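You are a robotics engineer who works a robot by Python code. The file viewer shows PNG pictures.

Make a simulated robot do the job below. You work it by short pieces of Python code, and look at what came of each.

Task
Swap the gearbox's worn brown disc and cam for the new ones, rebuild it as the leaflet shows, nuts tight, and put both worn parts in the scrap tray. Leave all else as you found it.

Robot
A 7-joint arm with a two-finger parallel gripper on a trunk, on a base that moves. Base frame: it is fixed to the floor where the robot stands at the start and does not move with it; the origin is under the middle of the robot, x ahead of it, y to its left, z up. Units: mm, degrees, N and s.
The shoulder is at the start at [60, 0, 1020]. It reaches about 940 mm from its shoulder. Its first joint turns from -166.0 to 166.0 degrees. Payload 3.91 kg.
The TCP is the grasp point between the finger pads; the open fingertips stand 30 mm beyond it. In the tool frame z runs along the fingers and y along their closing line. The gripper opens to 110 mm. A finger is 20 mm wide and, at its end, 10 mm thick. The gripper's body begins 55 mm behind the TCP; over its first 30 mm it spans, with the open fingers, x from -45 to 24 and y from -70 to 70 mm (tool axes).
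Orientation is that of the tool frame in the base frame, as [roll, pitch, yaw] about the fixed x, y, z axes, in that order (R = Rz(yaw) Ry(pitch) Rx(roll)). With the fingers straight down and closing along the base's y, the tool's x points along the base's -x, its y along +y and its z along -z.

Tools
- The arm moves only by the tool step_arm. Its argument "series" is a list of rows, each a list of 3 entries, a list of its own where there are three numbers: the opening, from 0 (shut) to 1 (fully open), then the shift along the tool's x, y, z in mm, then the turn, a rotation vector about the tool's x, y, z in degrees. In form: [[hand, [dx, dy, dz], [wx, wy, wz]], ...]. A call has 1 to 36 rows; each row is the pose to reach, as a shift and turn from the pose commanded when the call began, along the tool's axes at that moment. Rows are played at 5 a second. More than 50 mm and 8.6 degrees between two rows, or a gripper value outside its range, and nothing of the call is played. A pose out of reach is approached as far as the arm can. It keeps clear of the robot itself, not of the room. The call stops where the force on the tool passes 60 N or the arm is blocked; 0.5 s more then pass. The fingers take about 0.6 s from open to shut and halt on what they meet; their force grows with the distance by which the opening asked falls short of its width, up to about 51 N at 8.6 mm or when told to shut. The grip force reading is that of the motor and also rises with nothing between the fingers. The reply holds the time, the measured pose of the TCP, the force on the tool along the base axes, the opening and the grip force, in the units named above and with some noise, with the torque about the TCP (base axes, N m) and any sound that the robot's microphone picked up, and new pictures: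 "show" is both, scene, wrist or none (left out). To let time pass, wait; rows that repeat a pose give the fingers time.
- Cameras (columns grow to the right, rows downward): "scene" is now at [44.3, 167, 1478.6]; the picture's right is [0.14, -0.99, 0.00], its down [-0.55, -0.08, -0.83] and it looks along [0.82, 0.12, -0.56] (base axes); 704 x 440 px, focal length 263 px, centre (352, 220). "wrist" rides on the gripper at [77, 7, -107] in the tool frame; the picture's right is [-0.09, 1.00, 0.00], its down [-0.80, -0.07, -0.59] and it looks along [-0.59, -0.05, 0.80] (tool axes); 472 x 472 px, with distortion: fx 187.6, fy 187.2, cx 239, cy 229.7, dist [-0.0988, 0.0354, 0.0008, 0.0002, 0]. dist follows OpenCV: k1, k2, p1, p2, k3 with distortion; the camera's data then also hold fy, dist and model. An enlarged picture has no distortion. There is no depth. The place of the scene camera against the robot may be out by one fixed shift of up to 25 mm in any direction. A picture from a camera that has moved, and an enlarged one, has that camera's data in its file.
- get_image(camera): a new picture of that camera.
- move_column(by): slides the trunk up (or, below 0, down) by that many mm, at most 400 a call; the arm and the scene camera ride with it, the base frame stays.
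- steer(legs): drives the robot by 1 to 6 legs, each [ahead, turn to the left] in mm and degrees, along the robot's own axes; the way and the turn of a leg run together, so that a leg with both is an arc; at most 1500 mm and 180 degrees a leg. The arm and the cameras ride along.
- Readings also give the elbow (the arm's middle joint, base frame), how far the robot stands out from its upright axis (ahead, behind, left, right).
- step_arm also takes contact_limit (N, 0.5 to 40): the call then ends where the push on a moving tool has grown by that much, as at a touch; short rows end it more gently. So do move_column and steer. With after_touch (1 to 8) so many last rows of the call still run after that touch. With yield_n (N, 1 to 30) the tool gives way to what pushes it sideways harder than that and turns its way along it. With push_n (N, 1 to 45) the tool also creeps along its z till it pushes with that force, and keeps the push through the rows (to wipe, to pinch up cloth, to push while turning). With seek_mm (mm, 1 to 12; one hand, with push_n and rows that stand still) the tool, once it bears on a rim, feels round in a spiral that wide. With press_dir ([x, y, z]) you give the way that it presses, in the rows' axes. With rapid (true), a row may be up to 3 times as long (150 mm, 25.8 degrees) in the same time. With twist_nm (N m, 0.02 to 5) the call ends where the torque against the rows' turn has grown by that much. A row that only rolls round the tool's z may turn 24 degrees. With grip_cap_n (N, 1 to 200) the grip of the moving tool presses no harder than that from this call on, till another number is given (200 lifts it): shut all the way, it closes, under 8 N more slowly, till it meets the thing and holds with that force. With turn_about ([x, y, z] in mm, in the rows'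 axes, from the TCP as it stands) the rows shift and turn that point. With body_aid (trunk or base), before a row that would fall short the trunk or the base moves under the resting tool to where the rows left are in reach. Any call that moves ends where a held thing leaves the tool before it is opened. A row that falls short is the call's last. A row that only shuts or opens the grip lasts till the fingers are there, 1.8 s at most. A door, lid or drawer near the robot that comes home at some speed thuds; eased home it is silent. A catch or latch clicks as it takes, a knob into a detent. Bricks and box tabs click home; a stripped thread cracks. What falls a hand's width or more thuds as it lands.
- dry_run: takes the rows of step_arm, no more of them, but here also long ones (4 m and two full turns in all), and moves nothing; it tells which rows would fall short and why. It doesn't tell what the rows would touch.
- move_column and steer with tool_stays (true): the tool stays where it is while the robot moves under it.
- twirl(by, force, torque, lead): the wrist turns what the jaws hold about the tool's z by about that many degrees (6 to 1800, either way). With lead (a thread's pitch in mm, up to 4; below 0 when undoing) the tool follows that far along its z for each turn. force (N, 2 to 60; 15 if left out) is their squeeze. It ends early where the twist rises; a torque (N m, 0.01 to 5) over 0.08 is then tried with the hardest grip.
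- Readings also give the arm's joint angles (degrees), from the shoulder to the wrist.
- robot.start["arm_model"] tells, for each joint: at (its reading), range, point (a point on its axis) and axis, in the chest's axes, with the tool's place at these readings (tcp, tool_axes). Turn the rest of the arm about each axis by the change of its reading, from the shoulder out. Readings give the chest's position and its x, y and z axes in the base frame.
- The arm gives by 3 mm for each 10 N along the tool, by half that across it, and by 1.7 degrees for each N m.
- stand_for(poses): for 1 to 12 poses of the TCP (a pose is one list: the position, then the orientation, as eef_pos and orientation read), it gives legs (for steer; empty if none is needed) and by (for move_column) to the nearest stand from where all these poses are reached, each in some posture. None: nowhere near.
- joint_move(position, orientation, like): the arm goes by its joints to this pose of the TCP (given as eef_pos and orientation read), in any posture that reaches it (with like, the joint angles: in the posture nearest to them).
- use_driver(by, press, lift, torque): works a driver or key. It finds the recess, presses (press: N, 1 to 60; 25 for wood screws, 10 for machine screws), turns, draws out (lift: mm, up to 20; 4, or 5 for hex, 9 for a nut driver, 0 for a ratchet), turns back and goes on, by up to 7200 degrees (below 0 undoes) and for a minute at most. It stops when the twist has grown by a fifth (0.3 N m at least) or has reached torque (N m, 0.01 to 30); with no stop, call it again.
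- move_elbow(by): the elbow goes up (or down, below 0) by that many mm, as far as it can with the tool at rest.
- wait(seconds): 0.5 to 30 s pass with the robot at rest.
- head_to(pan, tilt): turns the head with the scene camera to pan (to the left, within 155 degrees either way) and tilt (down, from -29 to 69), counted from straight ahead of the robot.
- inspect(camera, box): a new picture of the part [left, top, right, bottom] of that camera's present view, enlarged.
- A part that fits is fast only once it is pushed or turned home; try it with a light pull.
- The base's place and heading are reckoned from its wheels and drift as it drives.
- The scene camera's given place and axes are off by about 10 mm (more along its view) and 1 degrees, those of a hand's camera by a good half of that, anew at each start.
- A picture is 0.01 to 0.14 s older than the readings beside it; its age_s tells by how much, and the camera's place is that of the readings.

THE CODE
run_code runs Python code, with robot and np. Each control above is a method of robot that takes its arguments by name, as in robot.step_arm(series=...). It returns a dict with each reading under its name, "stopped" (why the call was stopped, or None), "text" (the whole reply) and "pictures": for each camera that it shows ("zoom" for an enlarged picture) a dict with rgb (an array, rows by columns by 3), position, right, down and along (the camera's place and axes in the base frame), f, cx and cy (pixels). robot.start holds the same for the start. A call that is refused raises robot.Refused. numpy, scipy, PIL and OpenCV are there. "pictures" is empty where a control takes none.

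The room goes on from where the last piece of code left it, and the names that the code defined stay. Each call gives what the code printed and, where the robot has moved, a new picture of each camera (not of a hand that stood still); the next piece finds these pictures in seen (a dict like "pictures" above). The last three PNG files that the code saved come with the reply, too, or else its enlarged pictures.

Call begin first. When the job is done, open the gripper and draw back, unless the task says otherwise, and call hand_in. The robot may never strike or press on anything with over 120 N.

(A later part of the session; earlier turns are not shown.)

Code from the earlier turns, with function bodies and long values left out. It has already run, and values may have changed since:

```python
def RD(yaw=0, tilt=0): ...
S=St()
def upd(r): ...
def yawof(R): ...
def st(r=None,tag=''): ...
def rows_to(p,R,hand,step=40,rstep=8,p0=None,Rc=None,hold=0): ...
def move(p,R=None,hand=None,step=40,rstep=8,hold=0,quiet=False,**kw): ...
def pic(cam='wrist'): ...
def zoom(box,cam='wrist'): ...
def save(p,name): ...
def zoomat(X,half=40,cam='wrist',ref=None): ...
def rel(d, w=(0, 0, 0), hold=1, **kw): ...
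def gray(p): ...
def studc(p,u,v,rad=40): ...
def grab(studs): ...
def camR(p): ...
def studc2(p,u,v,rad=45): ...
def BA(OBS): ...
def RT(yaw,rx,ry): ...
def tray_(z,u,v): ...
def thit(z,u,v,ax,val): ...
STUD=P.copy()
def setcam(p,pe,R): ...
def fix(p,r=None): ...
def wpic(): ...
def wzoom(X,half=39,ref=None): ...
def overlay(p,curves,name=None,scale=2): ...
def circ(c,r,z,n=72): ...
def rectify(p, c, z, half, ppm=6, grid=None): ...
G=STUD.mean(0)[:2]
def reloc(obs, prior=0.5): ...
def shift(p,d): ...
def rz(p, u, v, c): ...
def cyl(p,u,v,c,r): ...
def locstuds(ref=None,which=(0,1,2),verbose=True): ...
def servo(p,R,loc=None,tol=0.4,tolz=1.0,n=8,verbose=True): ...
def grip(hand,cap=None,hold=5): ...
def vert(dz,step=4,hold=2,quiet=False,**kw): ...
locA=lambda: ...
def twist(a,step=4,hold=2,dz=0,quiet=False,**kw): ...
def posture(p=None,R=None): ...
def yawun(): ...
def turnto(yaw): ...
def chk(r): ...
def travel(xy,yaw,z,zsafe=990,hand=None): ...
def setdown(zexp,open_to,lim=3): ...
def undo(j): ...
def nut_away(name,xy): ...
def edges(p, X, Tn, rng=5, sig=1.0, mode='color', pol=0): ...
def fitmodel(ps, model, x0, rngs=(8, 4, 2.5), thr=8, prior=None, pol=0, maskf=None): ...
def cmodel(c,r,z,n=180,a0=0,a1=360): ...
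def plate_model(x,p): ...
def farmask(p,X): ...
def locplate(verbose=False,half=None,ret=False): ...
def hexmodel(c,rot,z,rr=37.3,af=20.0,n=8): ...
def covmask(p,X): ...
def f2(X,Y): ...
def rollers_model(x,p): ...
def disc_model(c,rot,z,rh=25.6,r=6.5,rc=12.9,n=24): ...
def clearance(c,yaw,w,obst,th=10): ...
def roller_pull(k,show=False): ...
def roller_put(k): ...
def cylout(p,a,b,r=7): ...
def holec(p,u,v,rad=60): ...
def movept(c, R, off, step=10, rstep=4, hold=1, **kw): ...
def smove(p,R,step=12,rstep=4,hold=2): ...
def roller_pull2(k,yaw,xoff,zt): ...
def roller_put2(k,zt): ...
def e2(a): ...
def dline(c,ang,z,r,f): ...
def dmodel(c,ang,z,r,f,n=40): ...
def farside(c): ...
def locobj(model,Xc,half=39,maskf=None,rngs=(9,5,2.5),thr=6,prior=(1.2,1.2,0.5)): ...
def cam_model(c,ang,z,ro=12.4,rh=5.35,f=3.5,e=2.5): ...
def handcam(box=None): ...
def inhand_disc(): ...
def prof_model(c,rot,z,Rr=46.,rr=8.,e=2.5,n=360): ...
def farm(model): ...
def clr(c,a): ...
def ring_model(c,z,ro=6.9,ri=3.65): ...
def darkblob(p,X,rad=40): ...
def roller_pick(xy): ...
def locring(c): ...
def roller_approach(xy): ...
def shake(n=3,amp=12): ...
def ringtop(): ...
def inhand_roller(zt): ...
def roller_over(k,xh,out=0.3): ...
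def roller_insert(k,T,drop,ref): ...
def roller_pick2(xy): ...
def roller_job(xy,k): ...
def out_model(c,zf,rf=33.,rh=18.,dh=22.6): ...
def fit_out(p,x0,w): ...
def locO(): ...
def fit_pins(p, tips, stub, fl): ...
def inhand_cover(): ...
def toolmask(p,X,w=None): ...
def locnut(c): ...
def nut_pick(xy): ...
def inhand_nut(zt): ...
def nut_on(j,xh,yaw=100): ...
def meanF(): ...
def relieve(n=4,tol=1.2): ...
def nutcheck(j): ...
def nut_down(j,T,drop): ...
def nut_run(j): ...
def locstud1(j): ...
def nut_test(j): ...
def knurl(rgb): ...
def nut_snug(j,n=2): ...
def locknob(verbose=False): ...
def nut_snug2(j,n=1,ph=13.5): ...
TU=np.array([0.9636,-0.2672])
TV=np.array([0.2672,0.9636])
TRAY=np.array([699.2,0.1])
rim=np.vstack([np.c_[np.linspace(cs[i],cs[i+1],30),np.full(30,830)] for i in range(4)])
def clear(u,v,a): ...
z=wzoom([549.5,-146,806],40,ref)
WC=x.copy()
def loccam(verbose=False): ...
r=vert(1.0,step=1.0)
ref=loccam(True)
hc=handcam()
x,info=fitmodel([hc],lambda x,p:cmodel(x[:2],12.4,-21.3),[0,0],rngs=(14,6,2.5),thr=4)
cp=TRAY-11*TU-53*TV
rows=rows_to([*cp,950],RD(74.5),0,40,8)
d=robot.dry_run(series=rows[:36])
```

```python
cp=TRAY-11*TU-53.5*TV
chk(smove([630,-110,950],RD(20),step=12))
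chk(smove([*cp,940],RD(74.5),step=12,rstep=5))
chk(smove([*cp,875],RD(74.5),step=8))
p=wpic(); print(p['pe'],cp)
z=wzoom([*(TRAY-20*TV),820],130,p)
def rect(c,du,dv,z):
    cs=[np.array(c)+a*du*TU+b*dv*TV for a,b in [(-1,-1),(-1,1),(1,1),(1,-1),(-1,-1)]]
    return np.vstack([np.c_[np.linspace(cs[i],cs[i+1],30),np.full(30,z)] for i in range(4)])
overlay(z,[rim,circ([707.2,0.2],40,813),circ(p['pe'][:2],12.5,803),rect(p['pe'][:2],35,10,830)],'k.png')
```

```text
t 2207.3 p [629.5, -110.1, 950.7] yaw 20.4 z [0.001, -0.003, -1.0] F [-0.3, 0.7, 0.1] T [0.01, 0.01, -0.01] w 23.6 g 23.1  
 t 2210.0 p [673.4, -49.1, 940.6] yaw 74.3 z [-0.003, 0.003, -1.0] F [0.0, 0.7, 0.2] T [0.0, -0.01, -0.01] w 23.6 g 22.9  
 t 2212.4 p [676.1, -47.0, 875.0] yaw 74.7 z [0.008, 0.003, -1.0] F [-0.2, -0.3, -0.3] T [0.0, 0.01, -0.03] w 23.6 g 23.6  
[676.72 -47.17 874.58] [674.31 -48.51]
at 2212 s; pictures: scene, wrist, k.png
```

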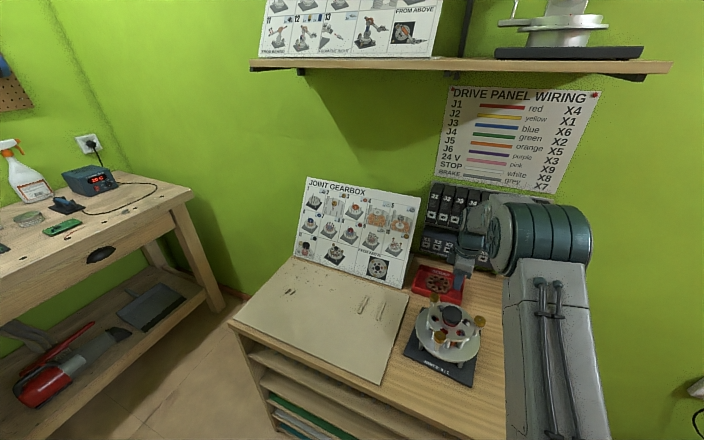

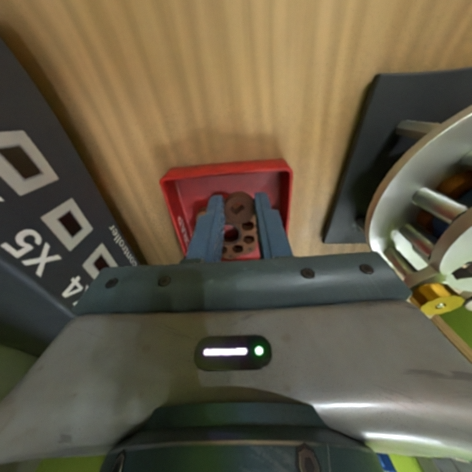

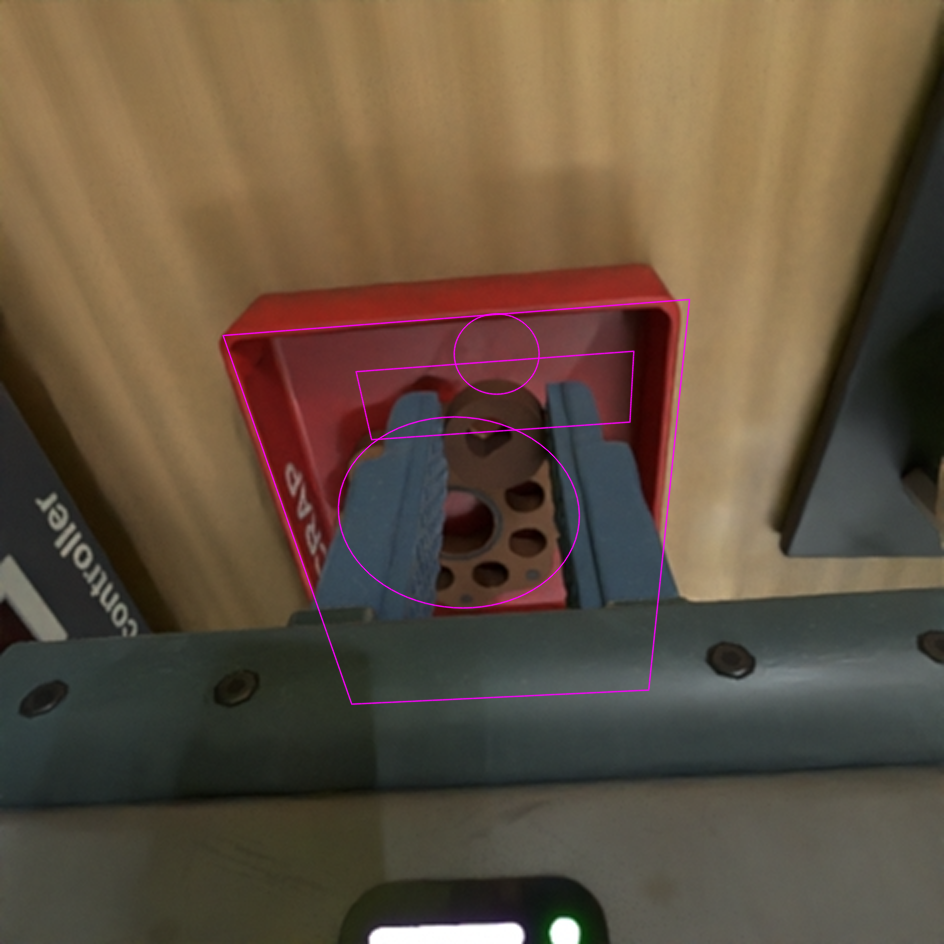

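```python
cp=TRAY-9.5*TU-53.3*TV
e=cp-p['pe'][:2]; rel([*e,0],hold=2)
r=vert(-22,step=2.5,contact_limit=3)
if not r['stopped']:
    p=wpic(); e=cp-p['pe'][:2]; print(p['pe'],e)
    if np.linalg.norm(e)>1.2: rel([*(e*0.8),0],hold=2)
    r=vert(-11,step=1.5,contact_limit=3)
if not r['stopped']:
    r=vert(-12,step=0.7,contact_limit=3)
p=wpic(); print(p['pe'])
save(wzoom([*cp,810],100,p)['rgb'],'k.png')
```

```text
vert t 2215.5 p [674.9, -49.7, 853.0] yaw 74.7 z [0.008, 0.003, -1.0] F [0.0, 0.0, 0.1] T [0.02, -0.01, -0.04] w 23.6 g 22.9  
[675.17 -49.12 852.63] [0.63 0.4 ]
vert t 2217.7 p [673.8, -49.9, 841.9] yaw 74.7 z [0.008, 0.003, -1.0] F [1.0, -0.1, 0.7] T [0.0, 0.01, 0.01] w 23.6 g 23.1  
vert t 2221.1 p [673.6, -50.4, 835.7] yaw 74.7 z [0.006, 0.004, -1.0] F [-0.5, -0.9, 1.5] T [-0.01, 0.04, 0.02] w 23.6 g 23.0 STOP:stopped in row 15: the force on the tool changed by as much as was asked; the commanded pose now lies on the row's line, as far along as the tool got 
[674.63 -50.35 834.97]
at 2221 s; pictures: scene, wrist, k.png
```

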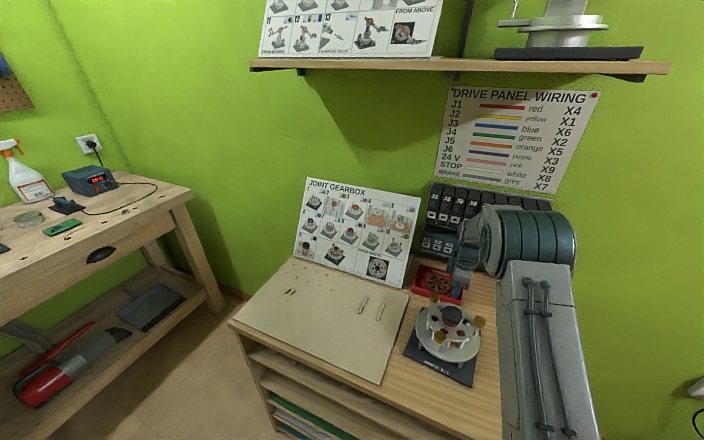

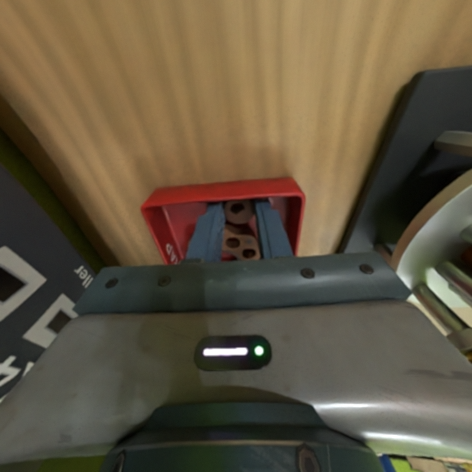

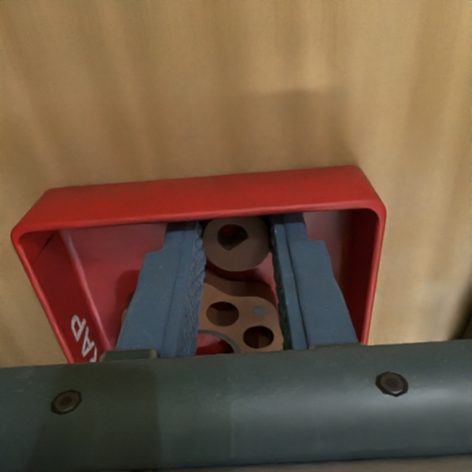

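```python
grip(0.275,hold=5)
chk(vert(15,step=2.5,contact_limit=4)); chk(vert(30,step=5,contact_limit=5)); chk(vert(100,step=15))
chk(move([650,-10,1000],RD(0),hand=0.9,hold=3,step=20,rstep=7))
p=wpic(); z=wzoom([*TRAY,812],70,p); save(z['rgb'],'tray.png')
chk(move([510,8,1010],RD(0),hold=3,step=25))
ref=locplate(True); z=wzoom([*G[:2],895],75,ref); save(z['rgb'],'gb.png')
```

```text
grip t 2222.5 p [673.6, -50.3, 835.6] yaw 74.7 z [0.006, 0.004, -1.0] F [0.5, 0.6, 0.5] T [0.01, 0.01, -0.04] w 29.7 g 0.0  
vert t 2224.3 p [675.3, -48.4, 849.7] yaw 74.7 z [0.006, 0.004, -1.0] F [-1.0, -0.3, -0.2] T [-0.02, -0.03, -0.01] w 29.7 g 0.1  
vert t 2226.1 p [673.9, -49.5, 879.9] yaw 74.7 z [0.006, 0.004, -1.0] F [0.2, -0.2, 0.1] T [-0.02, 0.04, 0.01] w 29.7 g 0.0  
vert t 2228.0 p [674.8, -50.3, 980.5] yaw 74.7 z [0.008, 0.003, -1.0] F [-0.3, 0.4, -0.1] T [0.02, 0.0, 0.04] w 29.7 g 0.1  
 t 2230.9 p [650.2, -8.1, 999.7] yaw -0.3 z [-0.003, 0.0, -1.0] F [-0.1, 0.5, -0.2] T [0.04, 0.02, -0.02] w 98.7 g 0.0  
 t 2232.8 p [509.6, 8.1, 1010.5] yaw 0.4 z [-0.0, 0.0, -1.0] F [0.3, 0.1, -0.1] T [-0.03, -0.04, 0.02] w 98.7 g 0.0  
plate [ 0.06 -0.65 -0.71] {'n': 205, 'inl': 193, 'med': 0.18} pe [ 510.22    7.83 1010.24]
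at 2233 s; pictures: scene, wrist, tray.png, gb.png
```

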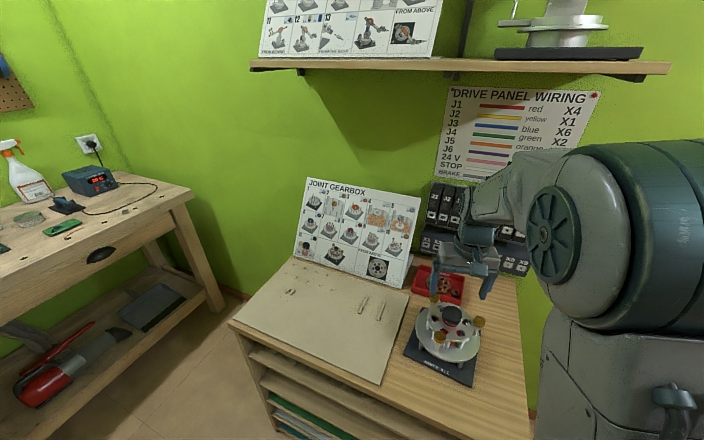

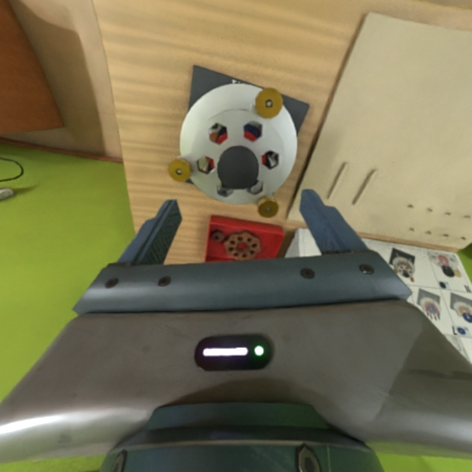

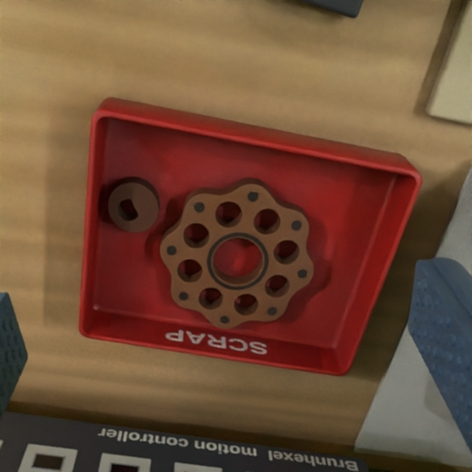

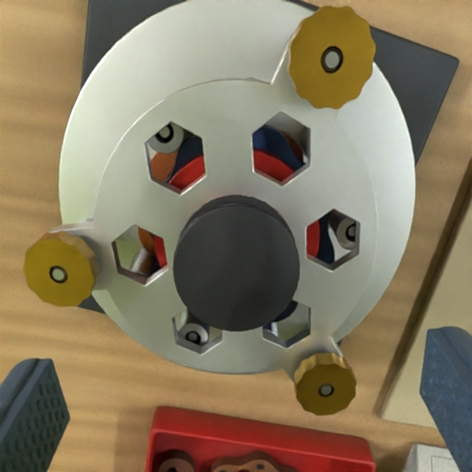

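```python
chk(move([520,215,1010],RD(0),hold=1,step=30,quiet=True))
chk(move([520,215,880],RD(0),hold=3,step=15))
ref=wpic(); z=wzoom([*G[:2],885],85,ref)
save(np.ascontiguousarray(np.rot90(z['rgb'],2)),'side.png')
hub=[circ([499.6,7.7],21.75,911),circ([499.6,7.7],21.75,926)]+[circ(s[:2],12.5,zz) for s in STUD for zz in (913,)]
z2=wzoom([*G[:2],910],45,ref)
overlay(z2,hub,'side2.png')
```

```text
t 2237.4 p [521.9, 214.8, 879.3] yaw -0.2 z [-0.002, -0.002, -1.0] F [0.8, -0.8, -0.7] T [0.03, 0.02, -0.02] w 98.7 g 0.0
at 2237 s; pictures: scene, wrist, side.png, side2.png
```

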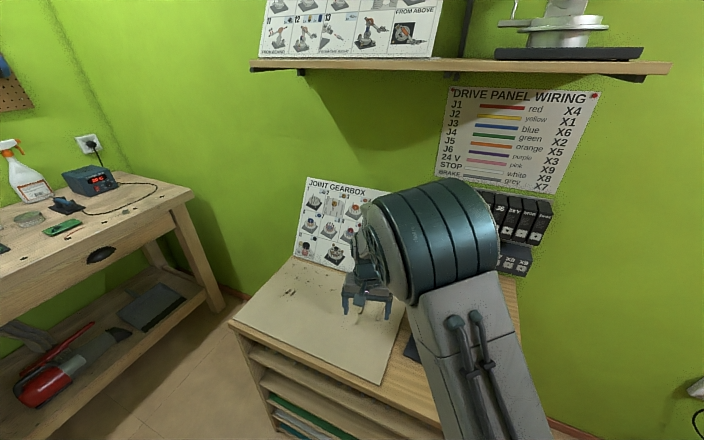

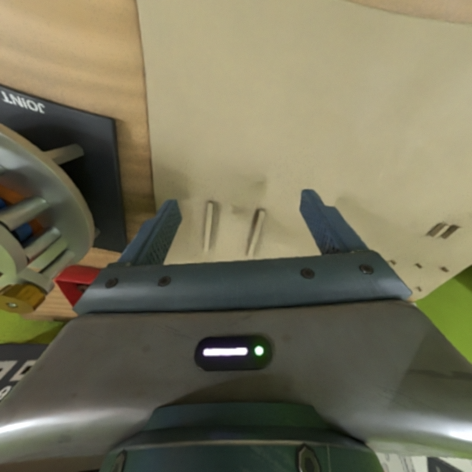

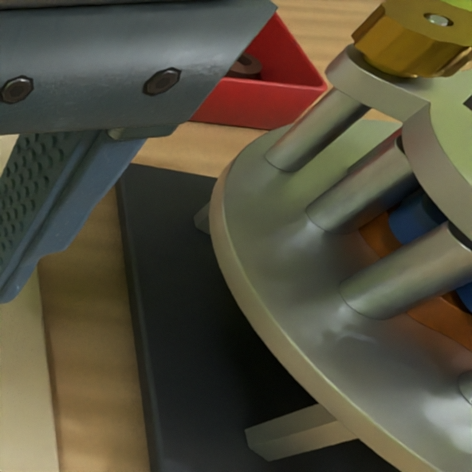

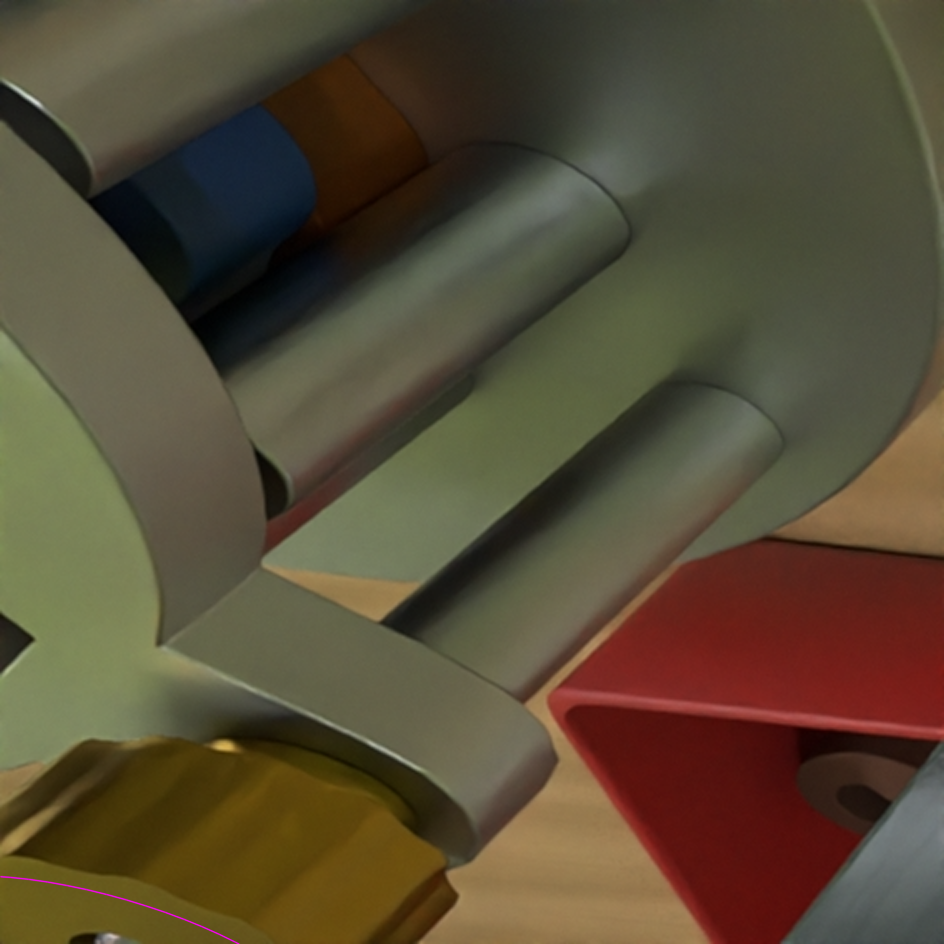

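```python
chk(move([420,225,885],RD(0),hold=3,step=20))
ref=wpic(); z=wzoom([*G[:2],900],60,ref)
hub=[circ([499.6,7.7],21.75,911),circ([499.6,7.7],21.75,926)]
overlay(z,hub,'side2.png')
print(robot.start['eef_pos'],robot.start['orientation'])
chk(move([420,225,1080],RD(0),hand=1.0,hold=1,step=30,quiet=True))
chk(move([400,-150,1120],RD(0),hold=3,step=35))
sp=pic('scene')
a=robot.start['pictures']['scene']['rgb']
save(np.vstack([a,sp['rgb']]),'cmp.png')
save(zoom([380,235,530,400],'scene')['rgb'],'fin.png')
```

```text
t 2239.3 p [417.4, 225.7, 884.9] yaw 0.4 z [0.002, -0.002, -1.0] F [0.6, -0.6, -0.3] T [0.03, 0.0, 0.0] w 98.7 g 0.0  
[275.1, -221.4, 1007.3] [180.0, 0.0, -180.0]
 t 2244.3 p [399.6, -151.6, 1118.7] yaw -0.1 z [0.0, 0.003, -1.0] F [-0.5, 0.4, 0.0] T [0.0, -0.02, 0.02] w 109.8 g 0.1
at 2244 s; pictures: scene, wrist, side2.png, cmp.png, fin.png
```

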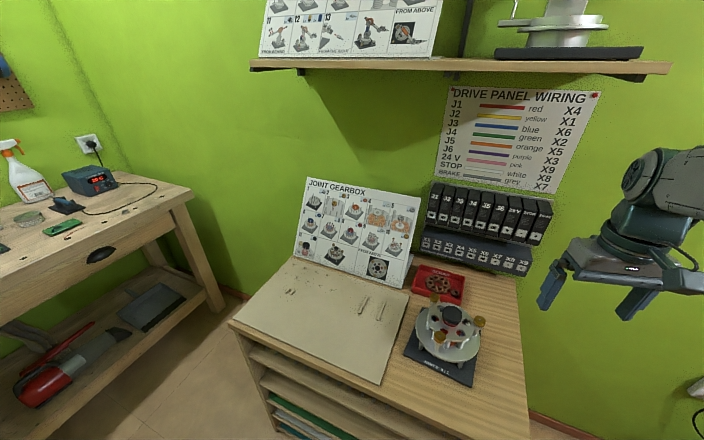

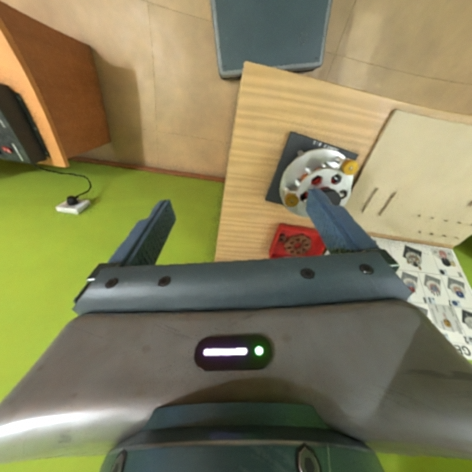

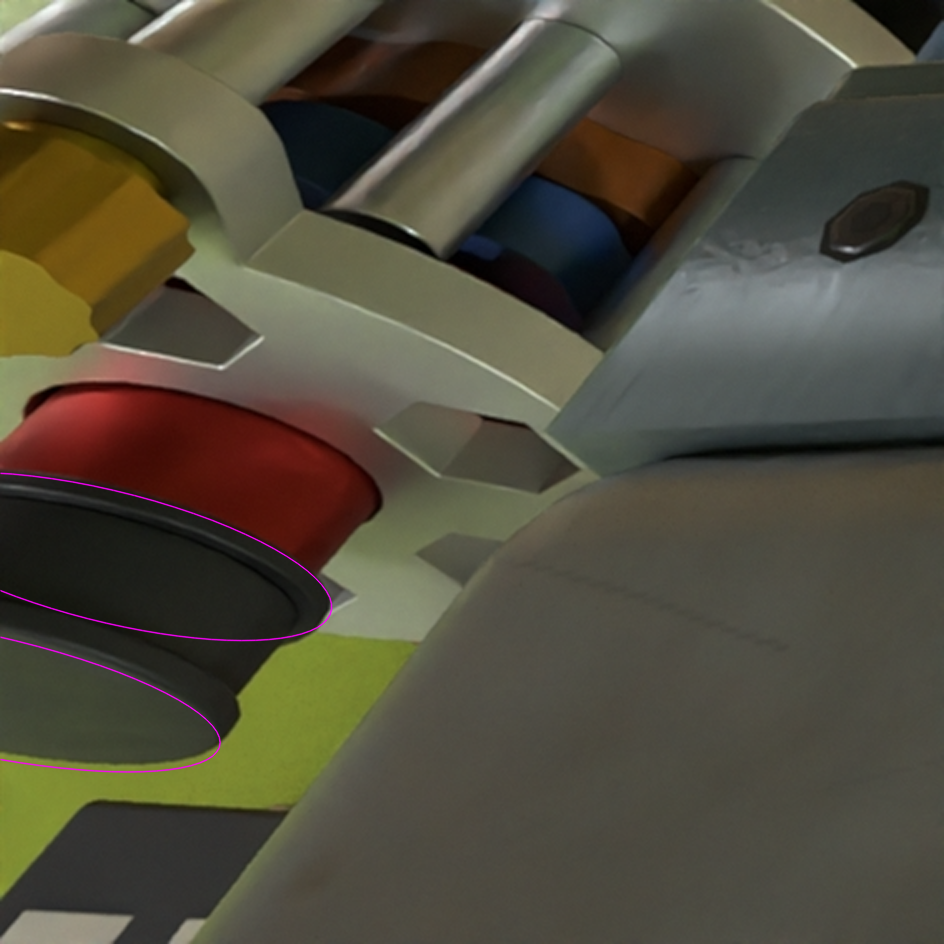

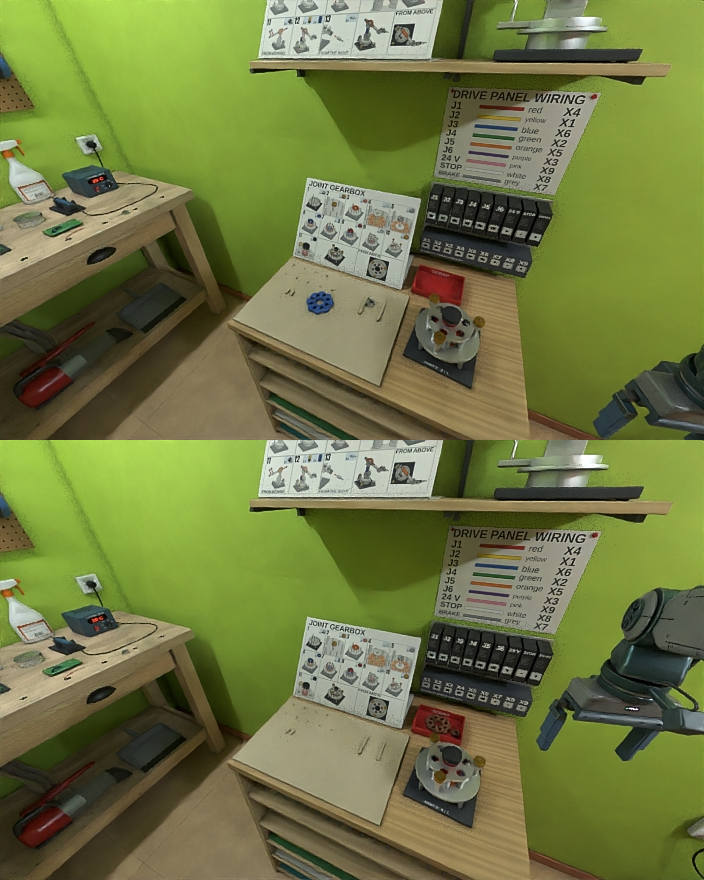

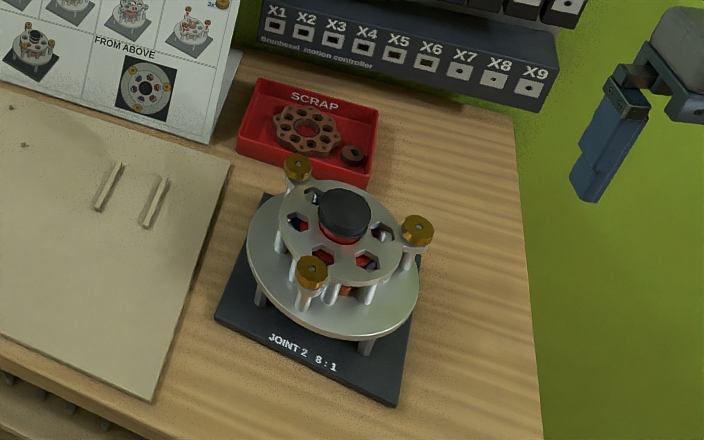

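Request:
hand_in()

```text
Handed in.
```

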